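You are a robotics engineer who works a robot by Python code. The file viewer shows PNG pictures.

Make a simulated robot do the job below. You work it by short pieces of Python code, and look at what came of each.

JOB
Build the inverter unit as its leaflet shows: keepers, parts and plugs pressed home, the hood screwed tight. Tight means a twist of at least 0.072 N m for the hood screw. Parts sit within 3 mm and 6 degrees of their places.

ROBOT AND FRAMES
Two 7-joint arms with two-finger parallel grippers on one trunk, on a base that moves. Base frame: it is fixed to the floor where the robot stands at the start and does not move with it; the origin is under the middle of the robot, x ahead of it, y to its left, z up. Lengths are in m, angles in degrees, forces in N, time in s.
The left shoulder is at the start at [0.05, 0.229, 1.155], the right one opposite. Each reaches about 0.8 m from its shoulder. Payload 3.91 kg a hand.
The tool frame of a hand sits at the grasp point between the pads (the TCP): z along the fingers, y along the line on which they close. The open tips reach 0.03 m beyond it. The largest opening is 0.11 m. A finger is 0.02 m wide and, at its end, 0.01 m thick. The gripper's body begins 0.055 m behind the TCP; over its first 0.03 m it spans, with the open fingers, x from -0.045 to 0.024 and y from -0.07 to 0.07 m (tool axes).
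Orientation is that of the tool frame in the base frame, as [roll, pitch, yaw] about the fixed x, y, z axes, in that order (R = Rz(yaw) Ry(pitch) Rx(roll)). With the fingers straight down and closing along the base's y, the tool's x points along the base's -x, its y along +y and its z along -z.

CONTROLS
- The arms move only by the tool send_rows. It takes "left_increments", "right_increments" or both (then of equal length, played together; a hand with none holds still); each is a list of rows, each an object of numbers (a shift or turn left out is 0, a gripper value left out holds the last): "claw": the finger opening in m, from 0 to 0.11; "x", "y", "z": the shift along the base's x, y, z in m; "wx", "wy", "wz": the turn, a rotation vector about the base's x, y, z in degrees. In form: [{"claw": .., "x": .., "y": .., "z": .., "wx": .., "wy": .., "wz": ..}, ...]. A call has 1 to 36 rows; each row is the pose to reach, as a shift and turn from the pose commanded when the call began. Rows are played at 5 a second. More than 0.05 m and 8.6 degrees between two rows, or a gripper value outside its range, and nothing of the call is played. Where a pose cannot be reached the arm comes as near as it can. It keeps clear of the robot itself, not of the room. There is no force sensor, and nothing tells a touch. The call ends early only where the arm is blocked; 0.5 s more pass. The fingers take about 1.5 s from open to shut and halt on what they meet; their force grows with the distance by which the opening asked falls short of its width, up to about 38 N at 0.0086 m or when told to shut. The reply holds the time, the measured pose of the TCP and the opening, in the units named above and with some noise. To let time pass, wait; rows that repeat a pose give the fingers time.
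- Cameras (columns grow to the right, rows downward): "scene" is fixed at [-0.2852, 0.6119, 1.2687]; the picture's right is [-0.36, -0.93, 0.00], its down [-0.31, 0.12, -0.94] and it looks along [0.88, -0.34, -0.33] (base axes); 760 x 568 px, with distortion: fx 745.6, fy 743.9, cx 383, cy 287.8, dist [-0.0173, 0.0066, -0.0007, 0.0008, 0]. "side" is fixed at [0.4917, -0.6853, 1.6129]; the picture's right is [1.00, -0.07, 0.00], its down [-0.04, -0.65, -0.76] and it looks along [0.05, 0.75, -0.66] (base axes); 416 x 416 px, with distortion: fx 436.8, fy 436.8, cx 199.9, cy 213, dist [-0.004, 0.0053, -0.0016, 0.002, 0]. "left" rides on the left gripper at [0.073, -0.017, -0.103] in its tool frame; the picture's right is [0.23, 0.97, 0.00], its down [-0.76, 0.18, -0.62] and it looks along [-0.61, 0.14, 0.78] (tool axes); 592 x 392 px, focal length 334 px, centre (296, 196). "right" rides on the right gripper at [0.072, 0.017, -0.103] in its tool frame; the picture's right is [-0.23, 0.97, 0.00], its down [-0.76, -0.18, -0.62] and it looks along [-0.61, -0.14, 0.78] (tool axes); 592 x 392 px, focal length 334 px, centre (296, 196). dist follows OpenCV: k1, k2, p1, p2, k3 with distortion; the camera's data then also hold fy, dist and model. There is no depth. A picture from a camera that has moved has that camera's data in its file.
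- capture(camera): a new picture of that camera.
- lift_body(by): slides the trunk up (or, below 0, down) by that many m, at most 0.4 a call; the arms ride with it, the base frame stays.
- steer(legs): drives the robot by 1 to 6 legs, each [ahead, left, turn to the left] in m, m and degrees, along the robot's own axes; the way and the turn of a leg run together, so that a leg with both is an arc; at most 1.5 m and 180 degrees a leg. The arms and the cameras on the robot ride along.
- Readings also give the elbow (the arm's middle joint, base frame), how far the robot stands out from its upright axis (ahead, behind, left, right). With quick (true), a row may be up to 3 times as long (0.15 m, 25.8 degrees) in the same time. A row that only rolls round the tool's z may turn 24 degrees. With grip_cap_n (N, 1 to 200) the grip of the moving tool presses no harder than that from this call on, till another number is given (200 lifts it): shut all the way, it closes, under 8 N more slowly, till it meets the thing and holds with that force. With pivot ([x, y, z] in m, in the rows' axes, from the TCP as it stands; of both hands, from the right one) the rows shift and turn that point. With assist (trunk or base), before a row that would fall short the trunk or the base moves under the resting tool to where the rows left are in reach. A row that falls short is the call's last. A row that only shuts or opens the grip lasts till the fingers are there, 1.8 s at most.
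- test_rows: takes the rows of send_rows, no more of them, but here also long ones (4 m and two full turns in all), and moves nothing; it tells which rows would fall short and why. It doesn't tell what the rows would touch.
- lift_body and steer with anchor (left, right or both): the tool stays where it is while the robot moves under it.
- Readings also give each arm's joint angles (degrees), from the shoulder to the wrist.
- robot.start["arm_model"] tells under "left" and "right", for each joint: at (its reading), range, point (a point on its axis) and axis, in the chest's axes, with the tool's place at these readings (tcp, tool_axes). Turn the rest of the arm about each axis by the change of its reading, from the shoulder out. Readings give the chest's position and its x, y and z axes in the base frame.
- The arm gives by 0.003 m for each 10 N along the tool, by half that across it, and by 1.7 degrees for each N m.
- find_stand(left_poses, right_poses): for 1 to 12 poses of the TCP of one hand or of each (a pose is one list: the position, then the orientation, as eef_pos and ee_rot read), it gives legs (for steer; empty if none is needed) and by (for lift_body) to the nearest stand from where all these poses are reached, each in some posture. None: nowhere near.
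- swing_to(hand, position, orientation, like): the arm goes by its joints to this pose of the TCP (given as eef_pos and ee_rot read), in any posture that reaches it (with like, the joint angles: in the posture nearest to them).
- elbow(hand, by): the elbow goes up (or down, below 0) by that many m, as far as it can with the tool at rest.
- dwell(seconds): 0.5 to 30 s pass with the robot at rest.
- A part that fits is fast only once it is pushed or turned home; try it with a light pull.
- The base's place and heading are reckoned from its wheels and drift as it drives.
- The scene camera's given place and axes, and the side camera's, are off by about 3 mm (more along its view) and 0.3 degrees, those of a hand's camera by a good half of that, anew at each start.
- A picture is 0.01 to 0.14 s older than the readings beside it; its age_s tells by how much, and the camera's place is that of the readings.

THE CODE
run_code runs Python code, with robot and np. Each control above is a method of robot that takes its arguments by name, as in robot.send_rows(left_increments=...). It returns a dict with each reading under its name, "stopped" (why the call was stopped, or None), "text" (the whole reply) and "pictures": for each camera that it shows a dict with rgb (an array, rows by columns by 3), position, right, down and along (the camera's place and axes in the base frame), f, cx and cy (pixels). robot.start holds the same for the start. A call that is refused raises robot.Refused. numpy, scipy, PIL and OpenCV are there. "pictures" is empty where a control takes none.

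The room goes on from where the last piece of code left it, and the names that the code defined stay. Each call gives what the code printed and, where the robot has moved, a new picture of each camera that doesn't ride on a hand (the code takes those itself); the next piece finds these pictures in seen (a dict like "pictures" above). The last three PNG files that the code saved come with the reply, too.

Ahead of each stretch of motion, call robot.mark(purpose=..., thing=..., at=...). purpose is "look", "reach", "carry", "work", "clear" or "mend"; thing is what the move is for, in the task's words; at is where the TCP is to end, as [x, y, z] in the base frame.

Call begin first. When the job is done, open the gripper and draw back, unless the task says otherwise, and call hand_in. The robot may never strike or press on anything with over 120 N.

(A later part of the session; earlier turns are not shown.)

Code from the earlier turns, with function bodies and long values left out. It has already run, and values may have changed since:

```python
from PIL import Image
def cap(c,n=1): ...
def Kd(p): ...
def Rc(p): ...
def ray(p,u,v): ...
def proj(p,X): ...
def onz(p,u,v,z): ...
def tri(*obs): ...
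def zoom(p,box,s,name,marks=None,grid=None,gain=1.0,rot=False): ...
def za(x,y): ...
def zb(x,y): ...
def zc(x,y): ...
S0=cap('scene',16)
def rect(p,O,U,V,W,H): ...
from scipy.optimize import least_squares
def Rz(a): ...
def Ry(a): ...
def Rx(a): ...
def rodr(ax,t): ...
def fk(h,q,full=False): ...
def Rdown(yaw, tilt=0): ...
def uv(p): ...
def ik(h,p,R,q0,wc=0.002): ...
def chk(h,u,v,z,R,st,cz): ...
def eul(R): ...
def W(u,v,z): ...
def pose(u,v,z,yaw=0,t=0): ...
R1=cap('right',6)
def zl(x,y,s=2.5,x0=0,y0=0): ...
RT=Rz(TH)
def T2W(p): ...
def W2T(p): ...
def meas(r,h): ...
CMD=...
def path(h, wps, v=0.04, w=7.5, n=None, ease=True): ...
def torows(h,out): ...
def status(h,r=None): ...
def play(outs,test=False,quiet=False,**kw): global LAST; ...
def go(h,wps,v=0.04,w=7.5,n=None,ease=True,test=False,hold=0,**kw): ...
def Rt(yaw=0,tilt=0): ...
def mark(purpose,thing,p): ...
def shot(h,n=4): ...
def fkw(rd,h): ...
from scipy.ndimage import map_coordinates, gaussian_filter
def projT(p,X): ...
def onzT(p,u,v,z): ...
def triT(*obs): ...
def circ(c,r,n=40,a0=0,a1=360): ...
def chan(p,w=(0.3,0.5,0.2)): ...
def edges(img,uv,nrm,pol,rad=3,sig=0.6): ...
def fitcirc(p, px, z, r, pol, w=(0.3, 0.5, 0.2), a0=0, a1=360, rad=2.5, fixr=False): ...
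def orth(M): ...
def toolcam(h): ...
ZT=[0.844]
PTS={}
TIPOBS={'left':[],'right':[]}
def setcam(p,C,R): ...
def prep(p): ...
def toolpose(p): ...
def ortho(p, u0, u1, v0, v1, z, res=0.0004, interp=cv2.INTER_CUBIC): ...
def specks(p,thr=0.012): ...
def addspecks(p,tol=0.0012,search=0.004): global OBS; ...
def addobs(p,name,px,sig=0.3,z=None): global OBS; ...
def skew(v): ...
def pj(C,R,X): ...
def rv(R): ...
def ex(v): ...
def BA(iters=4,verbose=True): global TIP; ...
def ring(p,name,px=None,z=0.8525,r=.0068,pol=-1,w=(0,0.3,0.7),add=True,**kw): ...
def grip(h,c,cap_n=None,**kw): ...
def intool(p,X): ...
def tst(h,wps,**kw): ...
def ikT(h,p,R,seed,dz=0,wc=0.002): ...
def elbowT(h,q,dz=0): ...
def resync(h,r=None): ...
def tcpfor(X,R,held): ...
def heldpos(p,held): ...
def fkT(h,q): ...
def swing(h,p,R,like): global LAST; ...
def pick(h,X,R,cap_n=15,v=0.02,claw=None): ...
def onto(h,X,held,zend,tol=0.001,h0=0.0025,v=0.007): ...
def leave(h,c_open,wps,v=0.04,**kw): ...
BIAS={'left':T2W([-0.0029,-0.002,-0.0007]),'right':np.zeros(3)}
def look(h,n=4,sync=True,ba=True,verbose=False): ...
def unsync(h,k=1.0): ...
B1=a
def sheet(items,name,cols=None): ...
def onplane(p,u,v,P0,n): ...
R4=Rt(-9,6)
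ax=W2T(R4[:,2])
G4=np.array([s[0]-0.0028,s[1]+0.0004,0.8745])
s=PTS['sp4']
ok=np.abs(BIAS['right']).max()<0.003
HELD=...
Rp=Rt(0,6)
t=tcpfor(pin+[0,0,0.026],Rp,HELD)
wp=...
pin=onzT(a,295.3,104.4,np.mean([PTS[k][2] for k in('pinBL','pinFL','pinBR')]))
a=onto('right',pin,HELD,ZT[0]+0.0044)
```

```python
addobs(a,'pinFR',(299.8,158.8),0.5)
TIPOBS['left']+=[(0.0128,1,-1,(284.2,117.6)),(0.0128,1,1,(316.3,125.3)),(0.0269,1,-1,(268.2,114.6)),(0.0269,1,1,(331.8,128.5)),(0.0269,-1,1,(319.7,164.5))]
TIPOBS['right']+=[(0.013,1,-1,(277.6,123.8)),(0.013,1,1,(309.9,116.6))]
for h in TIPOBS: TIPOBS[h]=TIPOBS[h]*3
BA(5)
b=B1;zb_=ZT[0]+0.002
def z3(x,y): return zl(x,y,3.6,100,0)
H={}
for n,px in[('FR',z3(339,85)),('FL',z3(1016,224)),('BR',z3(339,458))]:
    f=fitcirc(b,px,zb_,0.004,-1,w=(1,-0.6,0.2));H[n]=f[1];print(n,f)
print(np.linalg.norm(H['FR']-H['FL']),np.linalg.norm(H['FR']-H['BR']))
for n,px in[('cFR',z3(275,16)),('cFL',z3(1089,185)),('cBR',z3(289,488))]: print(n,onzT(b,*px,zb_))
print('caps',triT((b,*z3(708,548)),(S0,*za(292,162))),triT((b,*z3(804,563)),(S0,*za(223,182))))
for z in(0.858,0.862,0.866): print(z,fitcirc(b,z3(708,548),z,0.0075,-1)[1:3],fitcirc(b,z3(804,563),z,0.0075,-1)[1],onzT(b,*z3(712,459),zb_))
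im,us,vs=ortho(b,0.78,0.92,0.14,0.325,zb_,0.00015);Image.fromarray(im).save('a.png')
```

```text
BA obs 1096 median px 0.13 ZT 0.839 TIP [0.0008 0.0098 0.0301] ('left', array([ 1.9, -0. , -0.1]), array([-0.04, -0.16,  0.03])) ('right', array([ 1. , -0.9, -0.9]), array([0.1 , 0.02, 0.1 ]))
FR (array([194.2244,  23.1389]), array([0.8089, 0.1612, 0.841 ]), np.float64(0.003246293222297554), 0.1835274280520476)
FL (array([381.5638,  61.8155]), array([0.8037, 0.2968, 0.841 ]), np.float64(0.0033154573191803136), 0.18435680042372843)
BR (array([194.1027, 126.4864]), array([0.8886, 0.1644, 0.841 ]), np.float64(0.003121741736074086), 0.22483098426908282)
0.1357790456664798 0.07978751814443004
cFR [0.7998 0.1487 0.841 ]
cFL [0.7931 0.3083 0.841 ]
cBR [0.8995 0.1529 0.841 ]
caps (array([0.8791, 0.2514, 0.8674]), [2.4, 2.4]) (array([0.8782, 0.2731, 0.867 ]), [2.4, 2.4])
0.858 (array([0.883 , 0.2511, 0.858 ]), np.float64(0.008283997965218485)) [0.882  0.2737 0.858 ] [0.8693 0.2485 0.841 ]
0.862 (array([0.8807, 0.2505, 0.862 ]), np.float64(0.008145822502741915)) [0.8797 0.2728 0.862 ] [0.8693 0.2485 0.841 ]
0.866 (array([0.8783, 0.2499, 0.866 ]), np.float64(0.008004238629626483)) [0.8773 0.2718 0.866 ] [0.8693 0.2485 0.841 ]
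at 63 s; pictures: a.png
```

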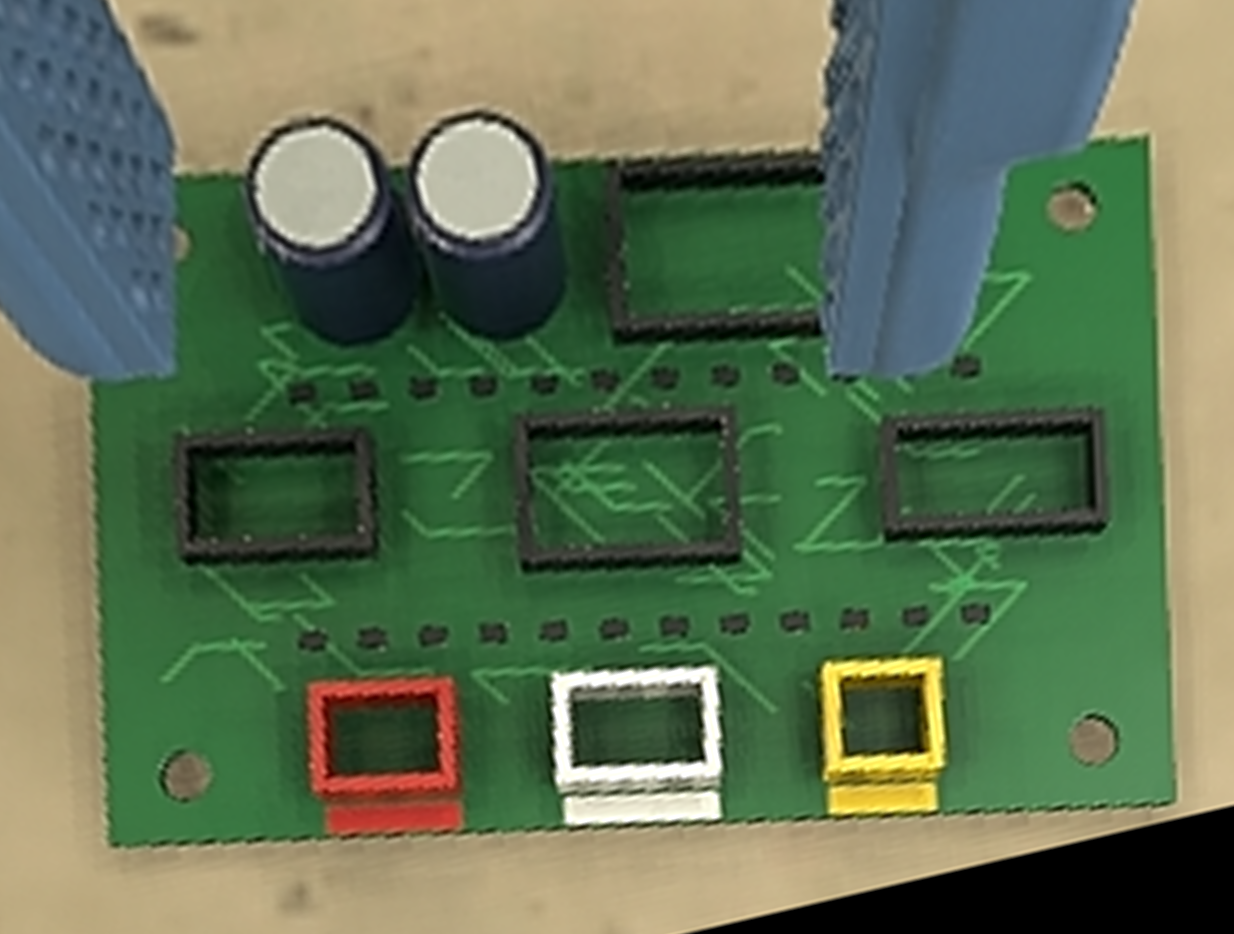

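```python
def both(oL,oR,**kw):
    n=max(len(oL),len(oR)); return play({'left':oL+[oL[-1]]*(n-len(oL)),'right':oR+[oR[-1]]*(n-len(oR))},**kw)
def leavepath(h,c_open,wps,v=0.04,n0=1):
    o=[(CMD[h][0].copy(),CMD[h][1],c_open)]*n0
    cs=CMD[h][2];CMD[h][2]=c_open
    o+=path(h,wps,v=v);CMD[h][2]=cs;return o
unsync('right');unsync('left');c=W2T(CMD['right'][0])
kC=onzT(R1,*zl(1039,407),ZT[0]+0.012);print(kC)
GB=np.array([0.8788,0.261,0.881])
mark('reach','circuit board',GB)
oR=leavepath('right',0.021,[([c[0],c[1],0.912],None,None),([0.66,-0.09,0.95],None,0.028),([kC[0],kC[1],0.925],Rt(-10),None)])
oL=path('left',[([0.865,0.257,0.965],None,None),([GB[0],GB[1],0.918],Rt(2.2),0.058)],v=0.02)
both([(CMD['left'][0],CMD['left'][1],CMD['left'][2])]*2+oL,oR)
ar=look('right');a=look('left');B2=a
zoom(a,(40,0,540,250),2.8,'a.png');zoom(ar,(0,0,592,300),2,'b.png')
```

```text
[ 0.7492 -0.1992  0.851 ]
left t=66.0 meas(T)=[0.8782 0.2619 0.9182] cmd(T)=[0.8788 0.261  0.918 ] err_mm=[-0.6  0.9  0.2] rot_err=[-0.   0.1 -0.2] grip=0.0576 q=[89.6, 27.4, -83.5, 46.7, 85.5, -94.5, 20.7] chestz=1.0877
right t=66.0 meas(T)=[ 0.7481 -0.1976  0.9255] cmd(T)=[ 0.7492 -0.1992  0.925 ] err_mm=[-1.1  1.5  0.5] rot_err=[ 0.28 -0.15 -0.1 ] grip=0.0277 q=[105.5, 39.1, -106.4, 94.5, -78.5, 82.5, -116.7] chestz=1.0877
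pic 31 right specks (65, 31, array([ 0.1, -0.8])) tool(T) [ 0.7486 -0.1976  0.9253] -cmd [-0.7  1.6  0.3] bias [-0.7  1.6  0.3] rot-cmd [ 0.13 -0.21 -0.04] ZT 0.8390
pic 32 left specks (39, 32, array([-0.4, -0.6])) tool(T) [0.8783 0.2617 0.9185] -cmd [-0.5  0.7  0.5] bias [-0.5  0.7  0.5] rot-cmd [-0.03  0.16 -0.24] ZT 0.8389
at 66 s; pictures: scene, side, a.png, b.png
```

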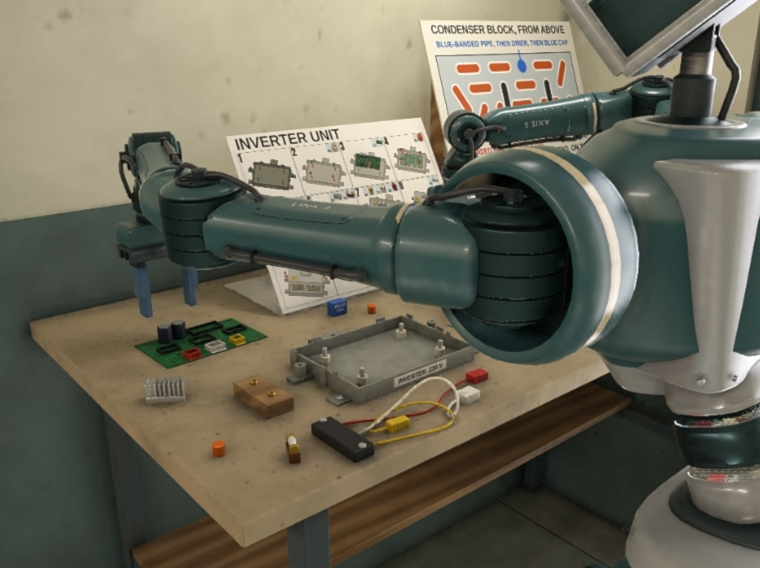

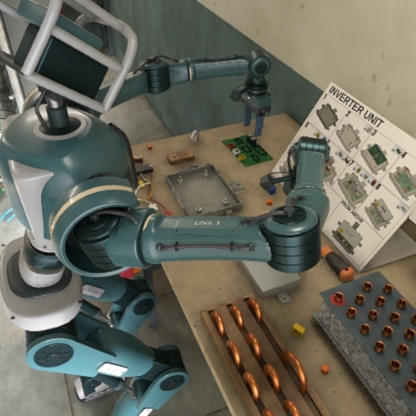

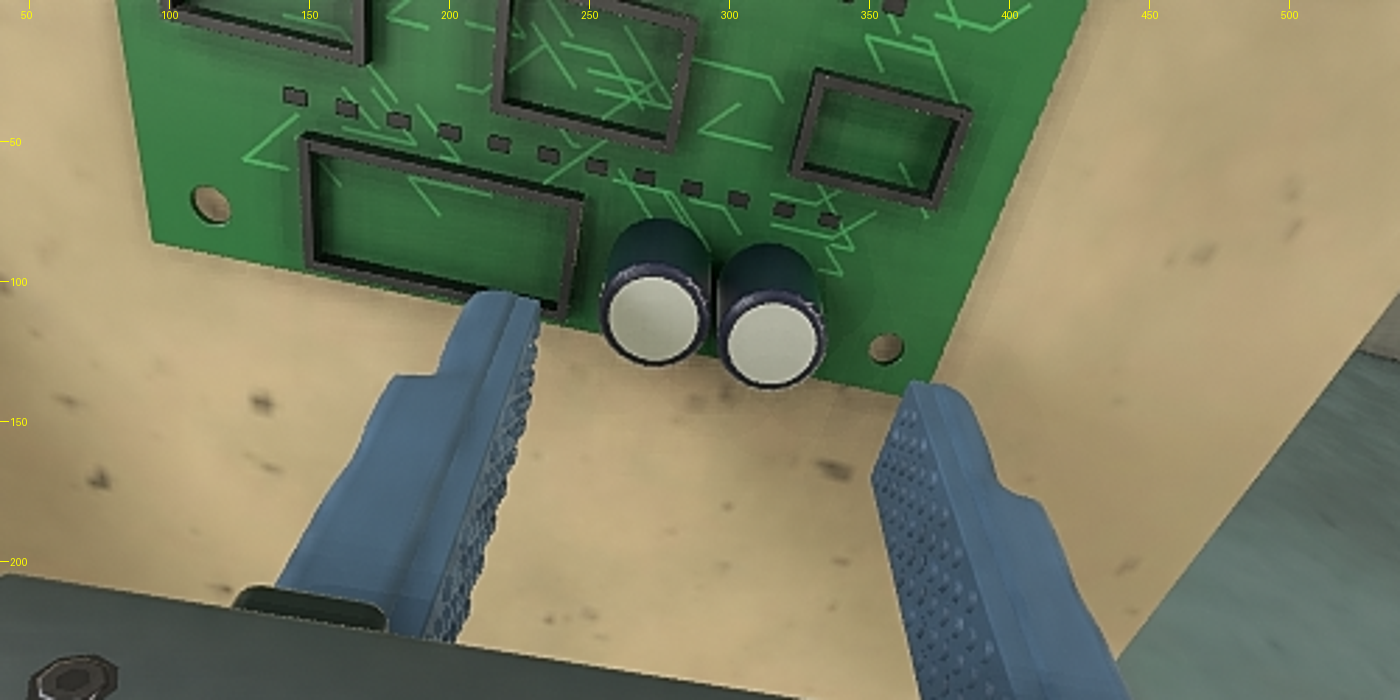

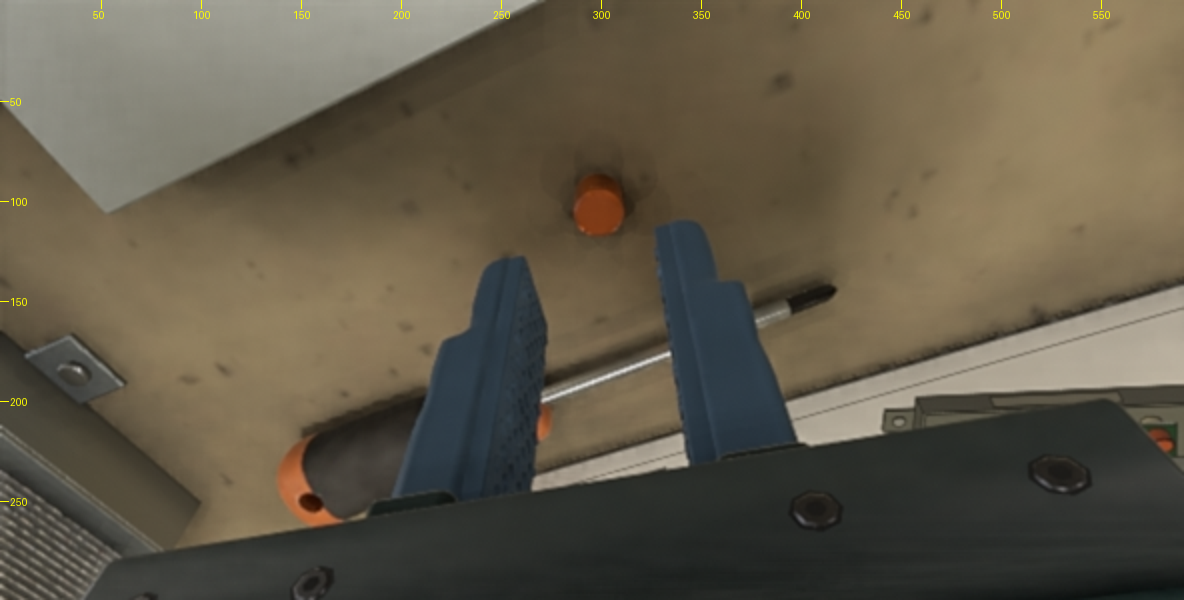

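```python
def z28(x,y): return zl(x,y,2.8,40,0)
zb_=ZT[0]+0.002
for n,p,px in[('hBR',B1,z3(339,458)),('hBR',B2,z28(211,204)),('hBL',B2,z28(886,348)),('hFR',B1,z3(339,85)),('hFL',B1,z3(1016,224))]: ring(p,n,px,z=zb_,r=0.0036,pol=1,w=(-1,1,-0.3))
for n,p,px in[('c1',B1,z3(708,548)),('c1',B2,z28(653,319)),('c2',B1,z3(804,563)),('c2',B2,z28(772,343))]: ring(p,n,px,z=0.865,r=0.008)
addobs(B1,'bBR',z3(289,488),0.5,z=zb_);addobs(B2,'bBR',z28(153,242),0.5)
BA();print({k:PTS[k] for k in('hBR','hBL','hFR','hFL','c1','c2','bBR')})
zoom(B2,(130,0,400,125),6,'a.png',gain=1.5);zoom(B1,(180,5,375,130),8,'b.png',gain=1.2)
```

```text
hBR 21 [194.07 126.5 ] [0.8887 0.1645 0.8409] r 3.15 rms 0.2
hBR 32 [115.47  72.48] [0.8889 0.1646 0.8409] r 3.19 rms 0.12
hBL 32 [355.77 123.77] [0.8835 0.3002 0.8409] r 3.26 rms 0.13
hFR 21 [194.24  23.14] [0.809  0.1612 0.8409] r 3.3 rms 0.13
hFL 21 [381.66  61.81] [0.8037 0.297  0.8409] r 3.34 rms 0.14
c1 21 [296.49 151.96] [0.879  0.2502 0.865 ] r 8.05 rms 0.08
c1 32 [272.99 113.82] [0.8789 0.2502 0.865 ] r 8.08 rms 0.05
c2 21 [323.32 156.35] [0.878  0.2722 0.865 ] r 8.08 rms 0.11
c2 32 [315.32 122.73] [0.8781 0.2722 0.865 ] r 8.08 rms 0.06
BA obs 1206 median px 0.13 ZT 0.8389 TIP [0.0008 0.0098 0.0301] ('left', array([ 1.9, -0. , -0.1]), array([-0.04, -0.16,  0.03])) ('right', array([ 1. , -0.9, -0.9]), array([0.13, 0.04, 0.1 ]))
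{'hBR': array([0.8892, 0.1643, 0.8403]), 'hBL': array([0.8835, 0.3002, 0.8409]), 'hFR': array([0.809 , 0.1612, 0.8409]), 'hFL': array([0.8037, 0.297 , 0.8409]), 'c1': array([0.8789, 0.2501, 0.8652]), 'c2': array([0.8783, 0.2723, 0.8646]), 'bBR': array([0.8993, 0.1531, 0.8417])}
at 66 s; pictures: a.png, b.png
```

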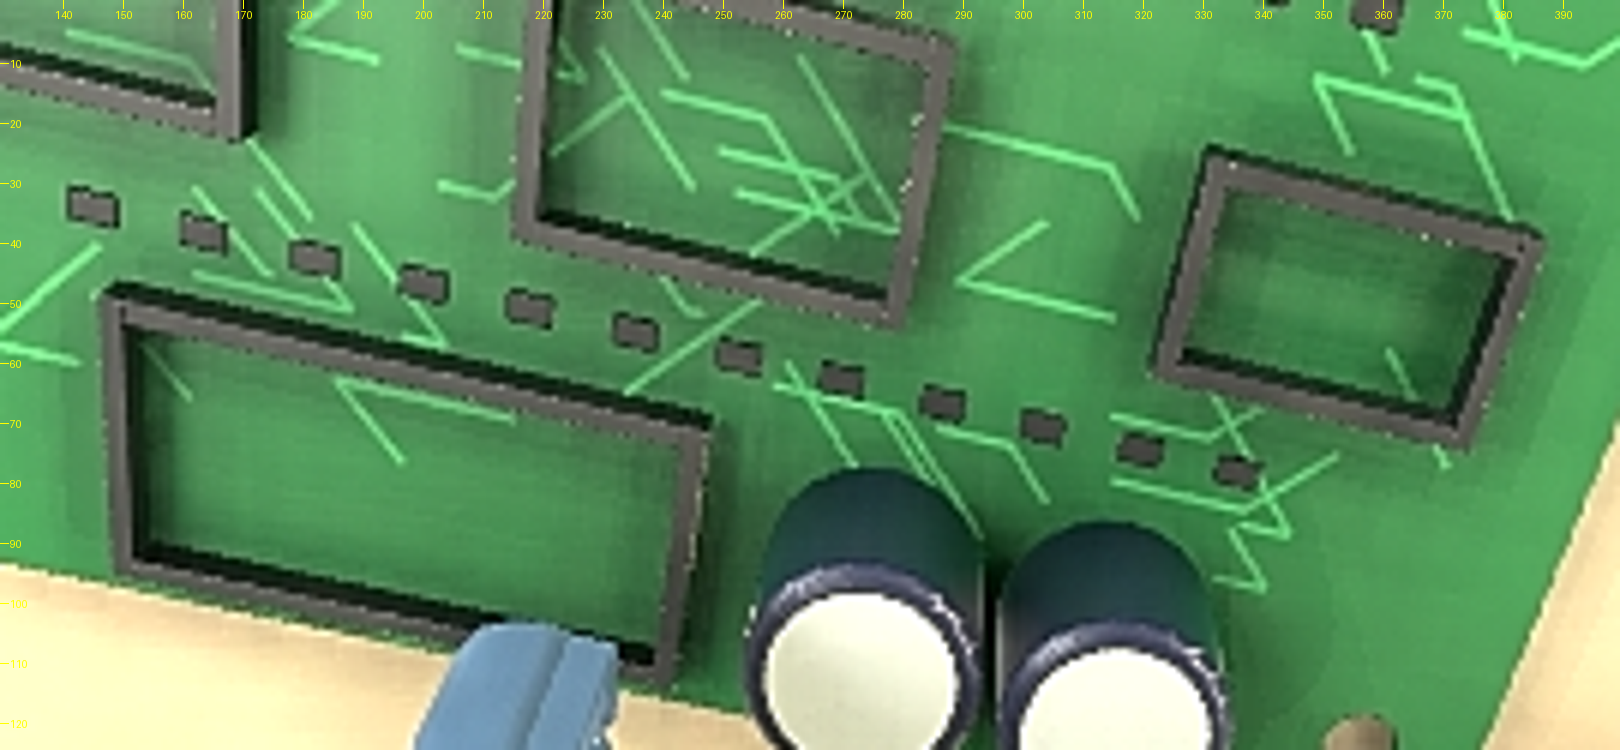

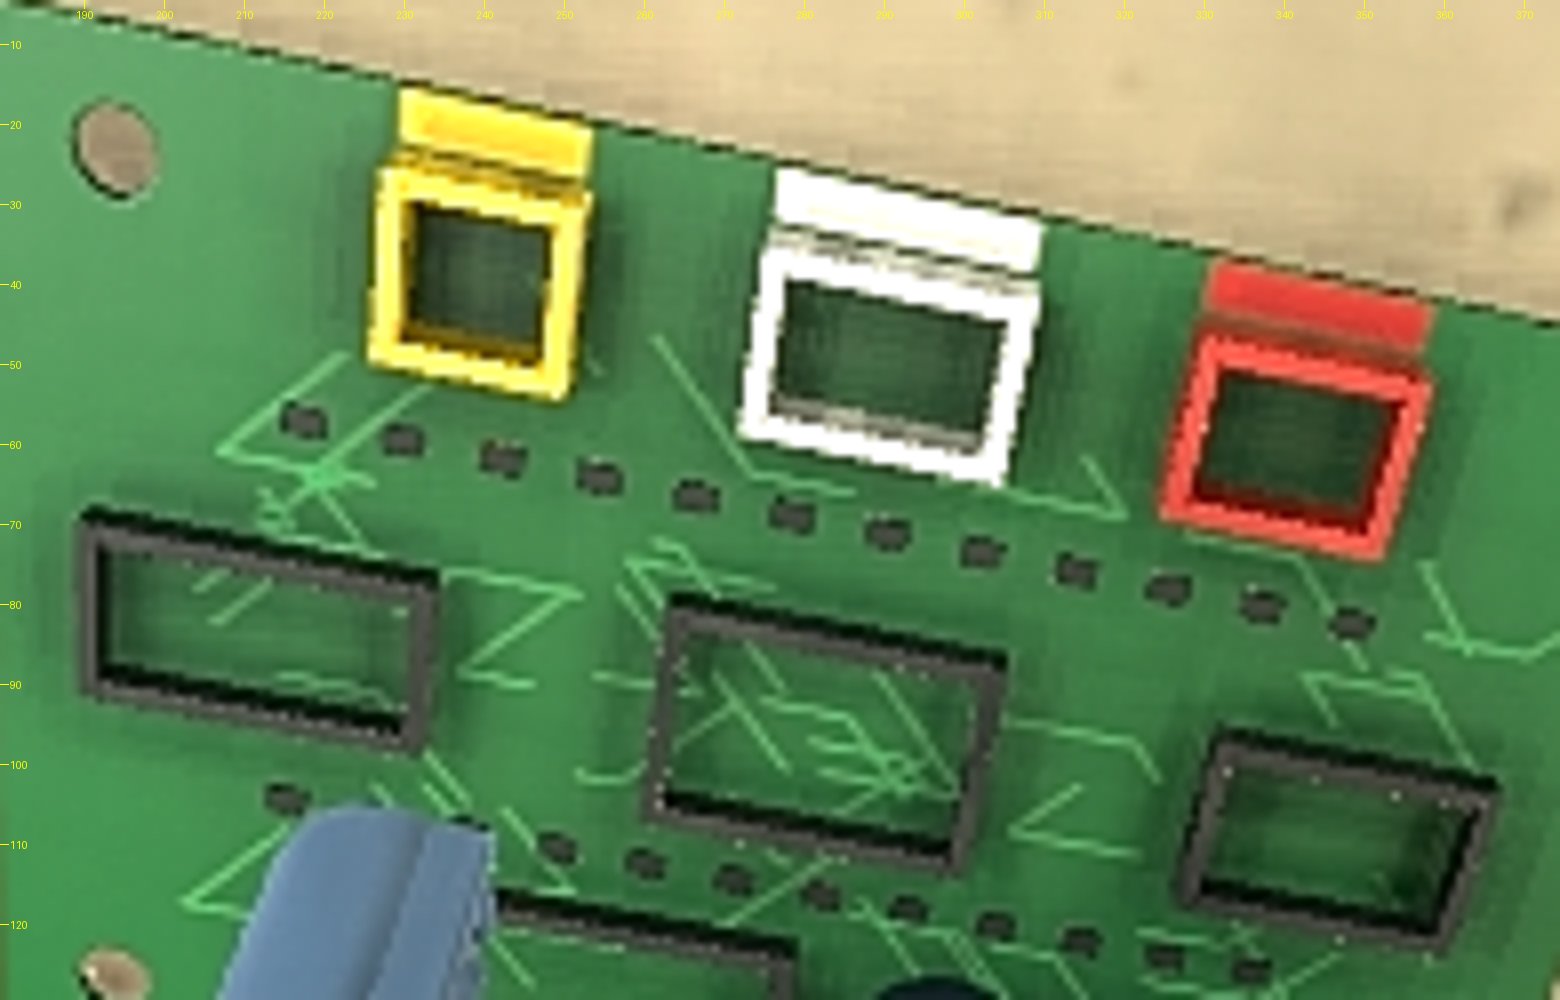

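```python
zA=lambda x,y: zl(x,y,8,180,5); zB=lambda x,y: zl(x,y,6,130,0)
for a1,a2 in[((1215,745),(1210,157)),((1500,797),(1545,240)),((1444,953),(1470,450)),((1176,903),(1150,376)),((960,877),(901,330)),((642,820),(513,238))]: print(triT((B1,*zA(*a1)),(B2,*zB(*a2))))
def fit2d(A,B):
    A=np.array(A)[:,:2];B=np.array(B)[:,:2];a0=A.mean(0);b0=B.mean(0);H_=(A-a0).T@(B-b0);th=np.arctan2(H_[0,1]-H_[1,0],H_[0,0]+H_[1,1])
    R2=np.array([[np.cos(th),-np.sin(th)],[np.sin(th),np.cos(th)]]);t=b0-R2@a0
    return t,np.degrees(th),np.abs(A@R2.T+t-B).max()*1000
HOLES={'FR':(-.04,-.068),'FL':(-.04,.068),'BR':(.04,-.068),'BL':(.04,.068)}
bt,bth,e=fit2d([HOLES[k] for k in HOLES],[PTS['h'+k] for k in HOLES]);print('board',bt,bth,e)
def tob(X): return Rz(-bth)@(np.array(X)-[bt[0],bt[1],zb_])
SOCK={}
for n,p,zf,hh,cs in[('yellow',B1,zA,.008,[(381,168),(592,196),(569,401),(365,364)]),('white',B1,zA,.008,[(764,246),(1041,291),(1003,487),(738,436)]),('red',B1,zA,.008,[(1203,335),(1435,378),(1384,563),(1159,518)]),
  ('fuse',B1,zA,.004,[(80,524),(441,591),(421,755),(80,692)]),('relay',B1,zA,.004,[(668,610),(1008,673),(960,877),(642,820)]),('cap',B1,zA,.004,[(1215,745),(1500,797),(1444,953),(1176,903)]),('cap',B2,zB,.004,[(1210,157),(1545,240),(1470,450),(1150,376)]),('sink',B2,zB,.004,[(101,299),(713,430),(672,688),(115,574)])]:
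    Q=np.array([tob(onzT(p,*zf(*c),zb_+hh)) for c in cs]);SOCK[n]=Q.mean(0);print(n,Q.mean(0)*1000,'outer',((Q[2:,0].mean()-Q[:2,0].mean())*1000).round(1),((Q[1:3,1].mean()-Q[[0,3],1].mean())*1000).round(1))
print('caps',tob(PTS['c1']),tob(PTS['c2']))
ct,cth,e=fit2d([HOLES[k] for k in HOLES],[PTS['pin'+k] for k in HOLES]);print('case',ct,cth,e)
GB=(PTS['c1']+PTS['c2'])/2;GB[2]=0.8805
unsync('left',0.5)
pick('left',GB,Rt(bth+0.2),cap_n=25,v=0.012)
g=look('left');B3=g
zoom(g,(20,0,520,250),2.6,'a.png',marks=projT(g,np.array([PTS[k] for k in('hBR','hBL','c1','c2')])),gain=1.3)
```

```text
(array([0.8362, 0.2679, 0.847 ]), [0.2, 0.2])
(array([0.8348, 0.2963, 0.8471]), [0.0, 0.0])
(array([0.8526, 0.2975, 0.8454]), [0.3, 0.3])
(array([0.8543, 0.2692, 0.8438]), [0.2, 0.2])
(array([0.8559, 0.2473, 0.8449]), [0.1, 0.1])
(array([0.8566, 0.2151, 0.8465]), [0.1, 0.1])
board [0.8463 0.2307] 2.285584518870547 0.15375051387889194
yellow [-37.2342 -35.7113   8.    ] outer 16.4 17.7
white [-37.2597   0.0949   8.    ] outer 16.3 24.0
red [-37.2077  37.1198   8.    ] outer 16.1 21.0
fuse [ -0.4759 -53.9349   4.    ] outer 16.3 32.9
relay [-0.351   0.2015  4.    ] outer 21.3 32.4
cap [ 0.5052 52.2621  4.    ] outer 17.0 28.6
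cap [ 0.3419 52.4143  4.    ] outer 17.6 28.9
sink [ 34.6184 -23.9407   4.    ] outer 24.6 51.2
caps [0.0333 0.0182 0.0242] [0.0336 0.0403 0.0236]
case [0.6252 0.0761] -0.5032153333819714 0.2250355125117398
left t=68.3 meas(T)=[0.8775 0.2607 0.8804] cmd(T)=[0.8786 0.2612 0.8805] err_mm=[-1.1 -0.5 -0.1] rot_err=[-0.    0.1   0.01] grip=0.0417 q=[85.8, 27.6, -83.4, 47.2, 84.1, -91.0, 21.6] chestz=1.0877
pic 33 left specks (22, 18, array([0.1, 0.1])) tool(T) [0.8776 0.261  0.8813] -cmd [-1.  -0.2  0.8] bias [-1.2  0.1  1. ] rot-cmd [0.01 0.15 0.06] ZT 0.8389
at 68 s; pictures: scene, side, a.png
```

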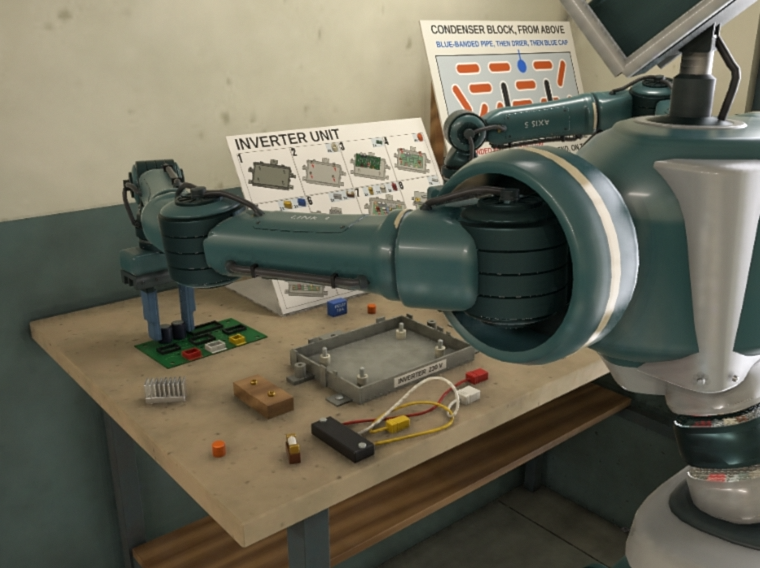

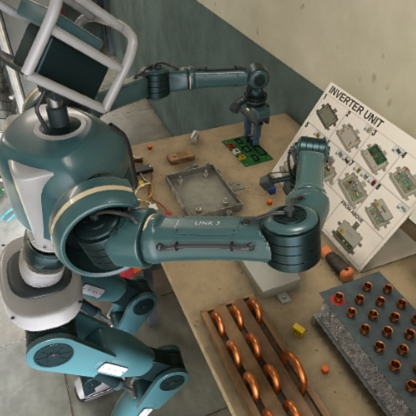

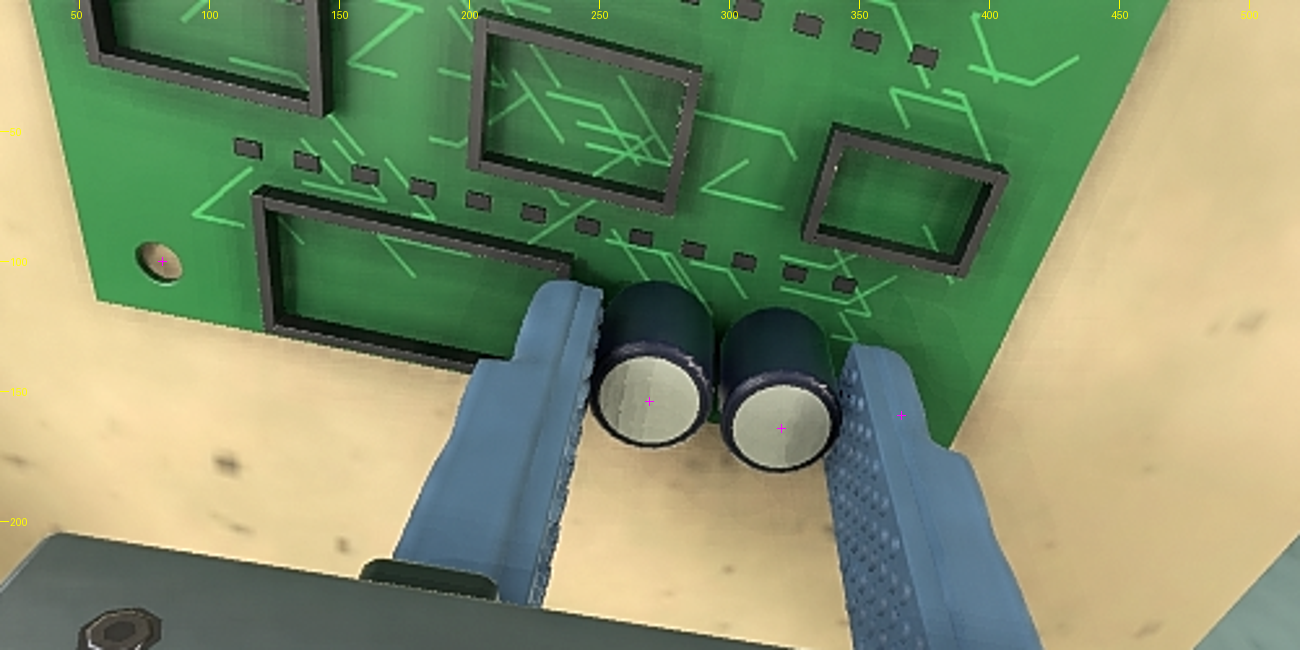

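```python
def chipcent(p,X,Rb,rad=0.0034):
    # centroid of the non-green patch round the 3D point X (T frame); returns pixel
    g_=np.linspace(-rad,rad,35);A,B=np.meshgrid(g_,g_*1.15);Q=X+np.stack([A.ravel(),B.ravel(),0*A.ravel()],1)@Rb.T
    px=projT(p,Q)
    if px.min()<0 or px[:,0].max()>591 or px[:,1].max()>391: return None
    im=p['rgb'].astype(float);c=[map_coordinates(im[...,k],[px[:,1],px[:,0]],order=1) for k in range(3)]
    gr=c[1]-(c[0]+c[2])/2;bg=np.percentile(gr,70)
    if bg<15: return None
    w=np.clip((0.6*bg-gr)/(0.4*bg),0,1);area=w.mean()*4*rad*rad*1.15*1e6
    edge=(np.abs(A.ravel())>rad*0.93)|(np.abs(B.ravel())>rad*1.15*0.93)
    if not(6<area<22) or w[edge].mean()>0.06: return None
    return projT(p,(Q*w[:,None]).sum(0)/w.sum())[0]
Rb0=Rz(bth);tb0=np.array([bt[0],bt[1],zb_])
c0=tob(onzT(B1,*zA(303,421),zb_+.0005));c1=tob(onzT(B1,*zA(1351,624),zb_+.0005));c2=tob(onzT(B2,*zB(92,206),zb_+.0005));print(c0,c1,c2)
CH=[]
for row in(c0,c2):
    for k in range(12):
        Xb=np.array([row[0],c0[1]+(c1[1]-c0[1])*k/11,0.0005]);rs=[]
        for p in(B1,B2):
            px=chipcent(p,tb0+Rb0@Xb,Rb0)
            if px is not None: rs.append(tob(onzT(p,*px,zb_+.0005)))
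        if rs: CH.append(np.mean(rs,0))
CH=np.array(CH);print((CH*1000).round(1)[:,:2].T)
CAPS=np.array([tob(PTS['c1']),tob(PTS['c2'])]);CAPS[:,2]=CAPS[:,2].mean()
def boardpose(p,tb,Rb,caps=True,planar=False):
    for it in range(3):
        Xs=[];us=[]
        for Xb in CH:
            px=chipcent(p,tb+Rb@Xb,Rb)
            if px is not None: Xs.append(Xb);us.append(px)
        if caps:
            for Xb in CAPS:
                X=tb+Rb@Xb;f=fitcirc(p,projT(p,X)[0],X[2],0.008,-1,fixr=True)
                if f[3]<0.2: Xs+=[Xb]*3;us+=[f[0]]*3
        Xs=np.array(Xs);us=np.array(us)
        def f(x): return np.r_[(projT(p,tb+x[:3]+Xs@(ex(x[3:])@Rb).T)-us).ravel(),x[2:5]*(1e4 if planar else 0)]
        s=least_squares(f,np.zeros(6),loss='soft_l1',f_scale=0.4,x_scale=[1e-3]*3+[1e-2]*3);tb=tb+s.x[:3];Rb=ex(s.x[3:])@Rb
    print('board n',len(Xs),'rms px',np.sqrt(np.mean(s.fun**2)).round(2),'t',tb,'rot',np.degrees(rv(Rb)).round(2))
    return tb,Rb
tb,Rb=boardpose(B2,tb0,Rb0);tb,Rb=boardpose(B3,tb0,Rb0)
tb,Rb=boardpose(B3,tb0,Rb0,planar=True)
def relpose(p,t,R):
    tp,Rw=toolpose(p);Rtl=RT.T@Rw;return Rtl.T@(t-tp),Rtl.T@R
def abspose(p,rel):
    tp,Rw=toolpose(p);Rtl=RT.T@Rw;return tp+Rtl@rel[0],Rtl@rel[1]
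def toolfor(rel,t,R):
    Rtl=R@rel[1].T;return np.array(t)-Rtl@rel[0],RT@Rtl
REL=relpose(B3,tb,Rb)
ZPIN=np.mean([PTS['pin'+k][2] for k in HOLES])
t,R=toolfor(REL,[ct[0],ct[1],ZPIN+0.002+0.016],Rz(cth));print(t)
unsync('left');c=W2T(CMD['left'][0])
mark('carry','circuit board onto the four pins',[t[0],t[1],0.896])
go('left',[([c[0]-0.003,c[1],0.92],None,None),([0.80,0.21,0.95],None,None),([t[0]+0.01,t[1]+0.008,0.945],R,None),(t,R,None)],v=0.03)
a=look('left');tb,Rb=boardpose(a,*abspose(a,REL));print('expected',abspose(a,REL)[0],np.degrees(rv(abspose(a,REL)[1])))
zoom(a,(0,0,592,300),2.2,'a.png',marks=projT(a,np.array([PTS['pin'+k] for k in HOLES])),gain=1.2)
```

```text
[-0.0205 -0.0511  0.0005] [-0.0207  0.0482  0.0005] [ 0.0164 -0.0512  0.0005]
[[ 16.5  16.6  16.5  16.5  16.5  16.5  16.5  16.3  16.5  16.6  16.6  16.5]
 [-51.1 -42.2 -33.  -23.9 -14.9  -5.9   3.1  12.1  21.2  30.3  39.3  48.2]]
board n 18 rms px 0.09 t [0.8464 0.2307 0.8409] rot [-0.06  0.12  2.29]
board n 18 rms px 0.11 t [0.8464 0.2306 0.8409] rot [-0.05  0.13  2.3 ]
board n 18 rms px 0.12 t [0.8464 0.2306 0.8409] rot [-0.    0.    2.31]
[0.6579 0.1049 0.9244]
left t=71.5 meas(T)=[0.6569 0.1062 0.9225] cmd(T)=[0.6579 0.1049 0.9244] err_mm=[-1.   1.3 -1.9] rot_err=[-0.32 -0.04 -0.13] grip=0.0417 q=[89.4, 38.2, -83.2, 113.2, 92.3, -95.8, 74.4] chestz=1.0811
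pic 34 left specks (55, 42, array([0.5, 0. ])) tool(T) [0.6575 0.106  0.9226] -cmd [-0.3  1.1 -1.8] bias [-0.3  1.1 -1.8] rot-cmd [-0.29 -0.03 -0.11] ZT 0.8389
board n 18 rms px 0.11 t [0.6249 0.077  0.8824] rot [-0.34  0.07 -0.63]
expected [0.6249 0.077  0.8824] [-0.292  -0.0349 -0.6146]
at 72 s; pictures: scene, side, a.png
```

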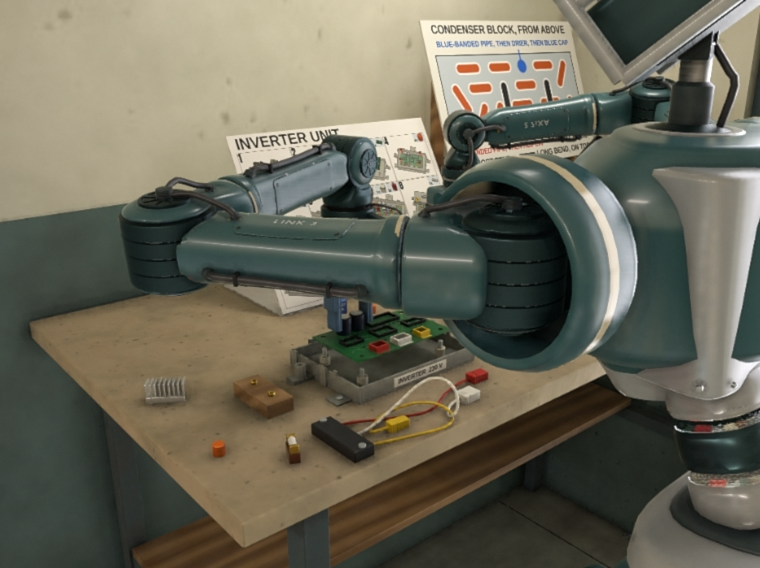

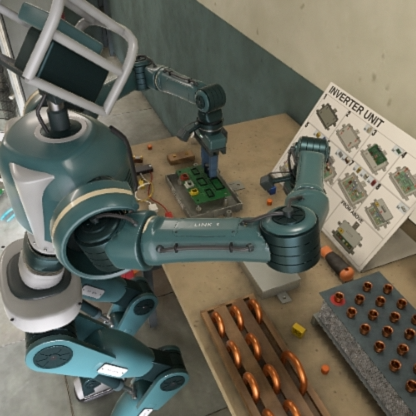

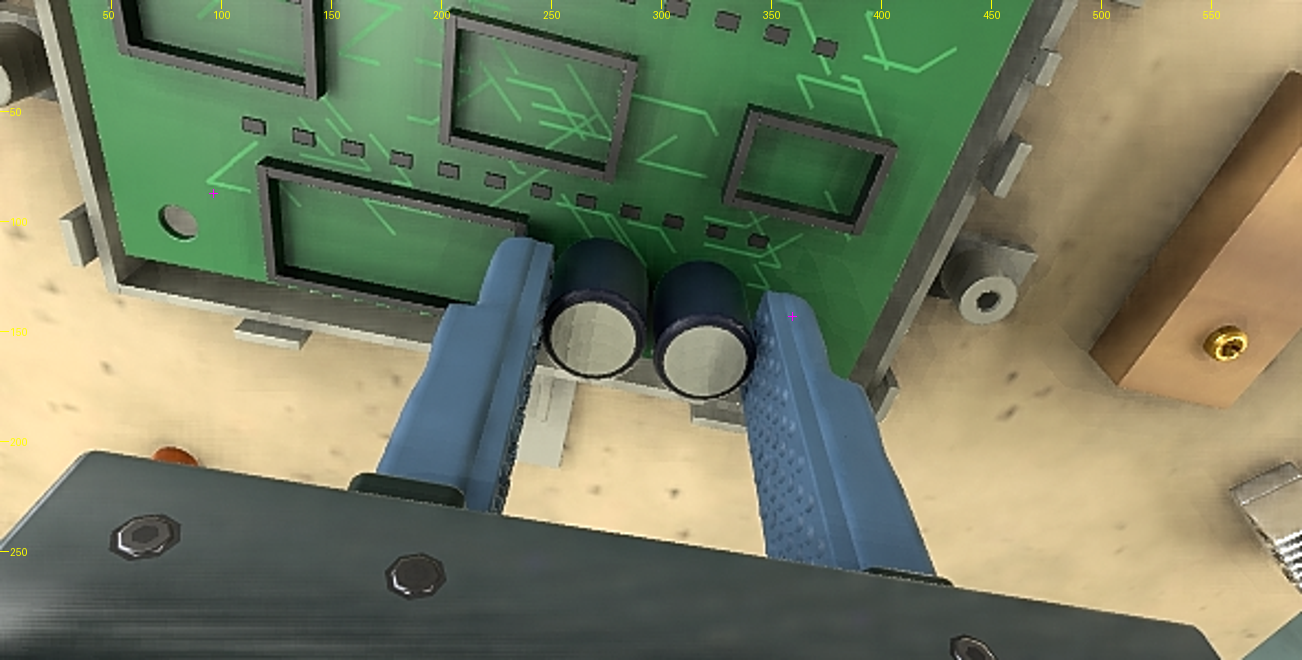

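```python
def servo(h,p,rel,t,R,kr=0.7,v=0.008,kb=0.0,**kw):
    tt,Rw=toolfor(rel,t,R); Ract=toolpose(p)[1]; e=rv(CMD[h][1]@Ract.T)
    if kb: unsync(h,kb)
    return go(h,[(tt,ex(kr*e)@Rw,None)],v=v,w=2,**kw)
def holeerr(tb,Rb): return {k:((tb+Rb@np.r_[HOLES[k],0]-PTS['pin'+k])*1000).round(1) for k in HOLES}
REL=relpose(a,tb,Rb)
ct,cth,e=fit2d([HOLES[k] for k in HOLES],[PTS['pin'+k] for k in HOLES]);ZPIN=np.mean([PTS['pin'+k][2] for k in HOLES])
servo('left',a,REL,[ct[0],ct[1],ZPIN+0.004],Rz(cth),kb=0.7,kr=0.5)
a=look('left');tb,Rb=boardpose(a,*abspose(a,REL));print(holeerr(tb,Rb))
zoom(a,(55,75,115,125),9,'a.png',marks=projT(a,PTS['pinBR']),gain=1.2)
zoom(cap('scene',4),(300,300,480,400),6,'b.png')
```

```text
left t=72.4 meas(T)=[0.6583 0.1057 0.9098] cmd(T)=[0.6578 0.1049 0.9104] err_mm=[ 0.5  0.8 -0.6] rot_err=[-0.02  0.05 -0.11] grip=0.0417 q=[88.2, 37.9, -84.2, 113.1, 90.6, -95.1, 74.4] chestz=1.0811
pic 35 left specks (43, 38, array([0.4, 0. ])) tool(T) [0.6583 0.1058 0.91  ] -cmd [ 0.6  0.9 -0.4] bias [ 0.5  1.2 -1. ] rot-cmd [ 0.01  0.05 -0.15] ZT 0.8389
board n 18 rms px 0.11 t [0.6257 0.0771 0.8695] rot [ 0.15  0.06 -0.6 ]
{'FR': array([0.6, 1.1, 2.9]), 'FL': array([0.7, 1.1, 3.8]), 'BR': array([0.1, 1. , 3.3]), 'BL': array([0.5, 0.9, 4. ])}
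at 72 s; pictures: scene, side, a.png, b.png
```

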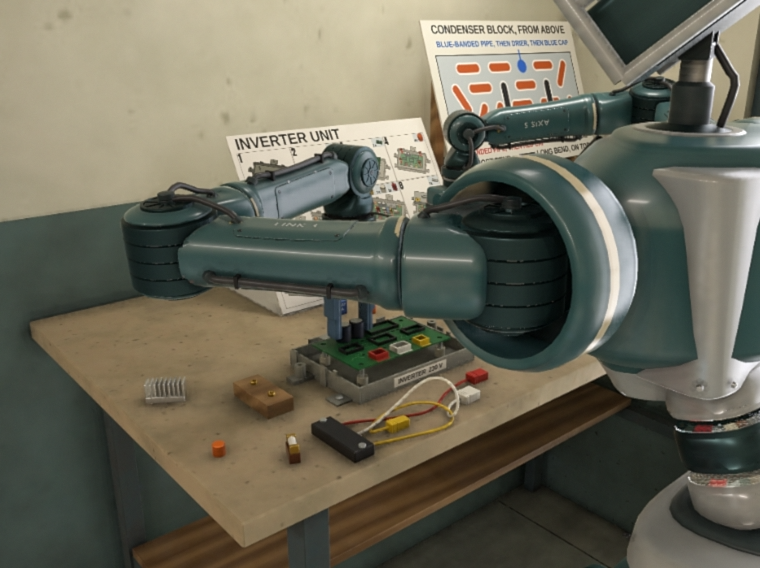

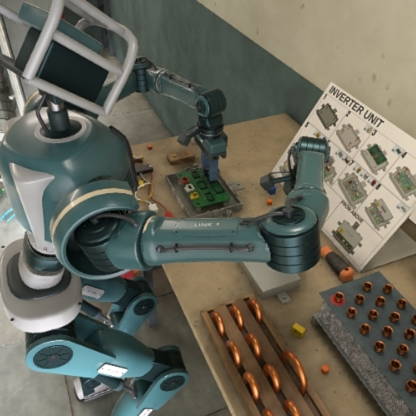

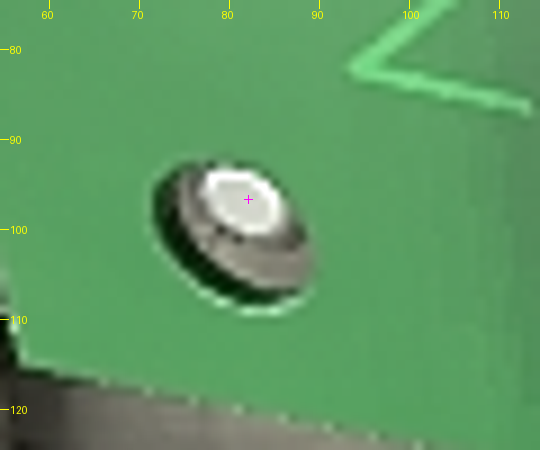

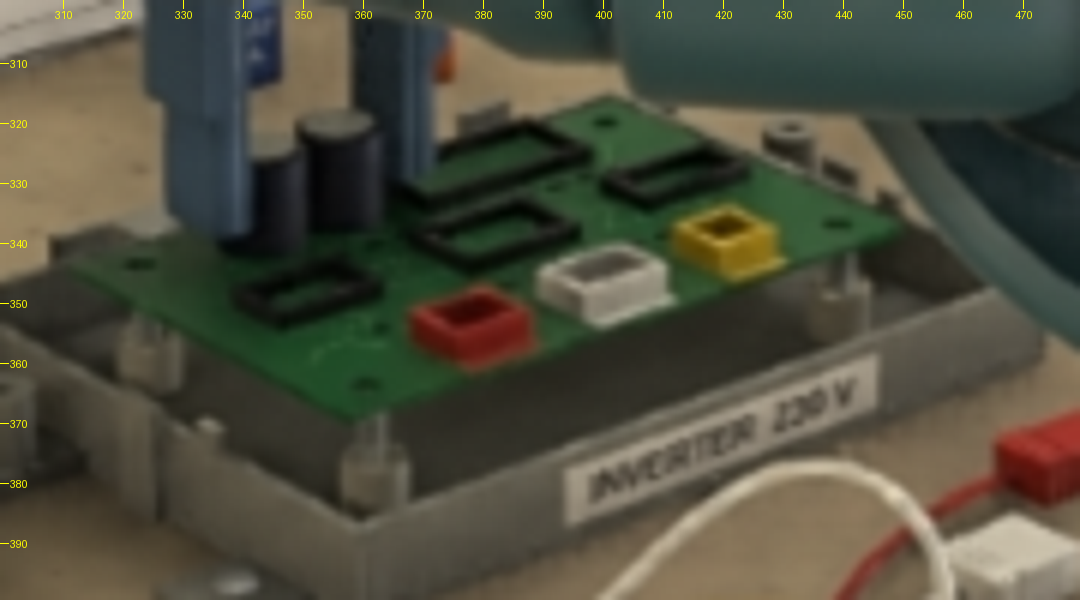

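```python
addobs(a,'pinBR',(81.3,96.9),0.4)
REL=relpose(a,tb,Rb);Ract=toolpose(a)[1];e=rv(CMD['left'][1]@Ract.T)
t1,Rw=toolfor(REL,[ct[0],ct[1],ZPIN+0.003],Rz(cth));t2,_=toolfor(REL,[ct[0],ct[1],ZT[0]+0.0178],Rz(cth));Rw=ex(e)@Rw
o=path('left',[(t1,Rw,None)],n=1);o=o*2
cs=CMD['left'];CMD['left']=list(o[-1]);o+=path('left',[(t2,None,None)],v=0.0035);CMD['left']=cs
play({'left':o})
a=look('left');tb,Rb=boardpose(a,*abspose(a,REL));print(holeerr(tb,Rb),abspose(a,REL)[0])
zoom(cap('scene',4),(300,300,480,400),6,'b.png')
```

```text
left t=74.1 meas(T)=[0.6577 0.1043 0.8974] cmd(T)=[0.6578 0.1049 0.8972] err_mm=[-0.1 -0.7  0.2] rot_err=[ 0.13  0.1  -0.21] grip=0.0417 q=[86.8, 37.8, -85.0, 113.2, 89.0, -94.0, 74.6] chestz=1.0811
pic 36 left specks (34, 28, array([ 0.3, -0.2])) tool(T) [0.6579 0.1046 0.8975] -cmd [ 0.1 -0.3  0.4] bias [ 0.6  0.9 -0.6] rot-cmd [ 0.12  0.09 -0.22] ZT 0.8390
board n 18 rms px 0.11 t [0.6253 0.0759 0.8571] rot [ 0.13  0.04 -0.57]
{'FR': array([ 0.2, -0.1, -9.5]), 'FL': array([ 0.3, -0.2, -8.7]), 'BR': array([-0.2, -0.2, -9.3]), 'BL': array([ 0.1, -0.3, -8.5])} [0.6253 0.0759 0.8571]
at 74 s; pictures: scene, side, b.png
```

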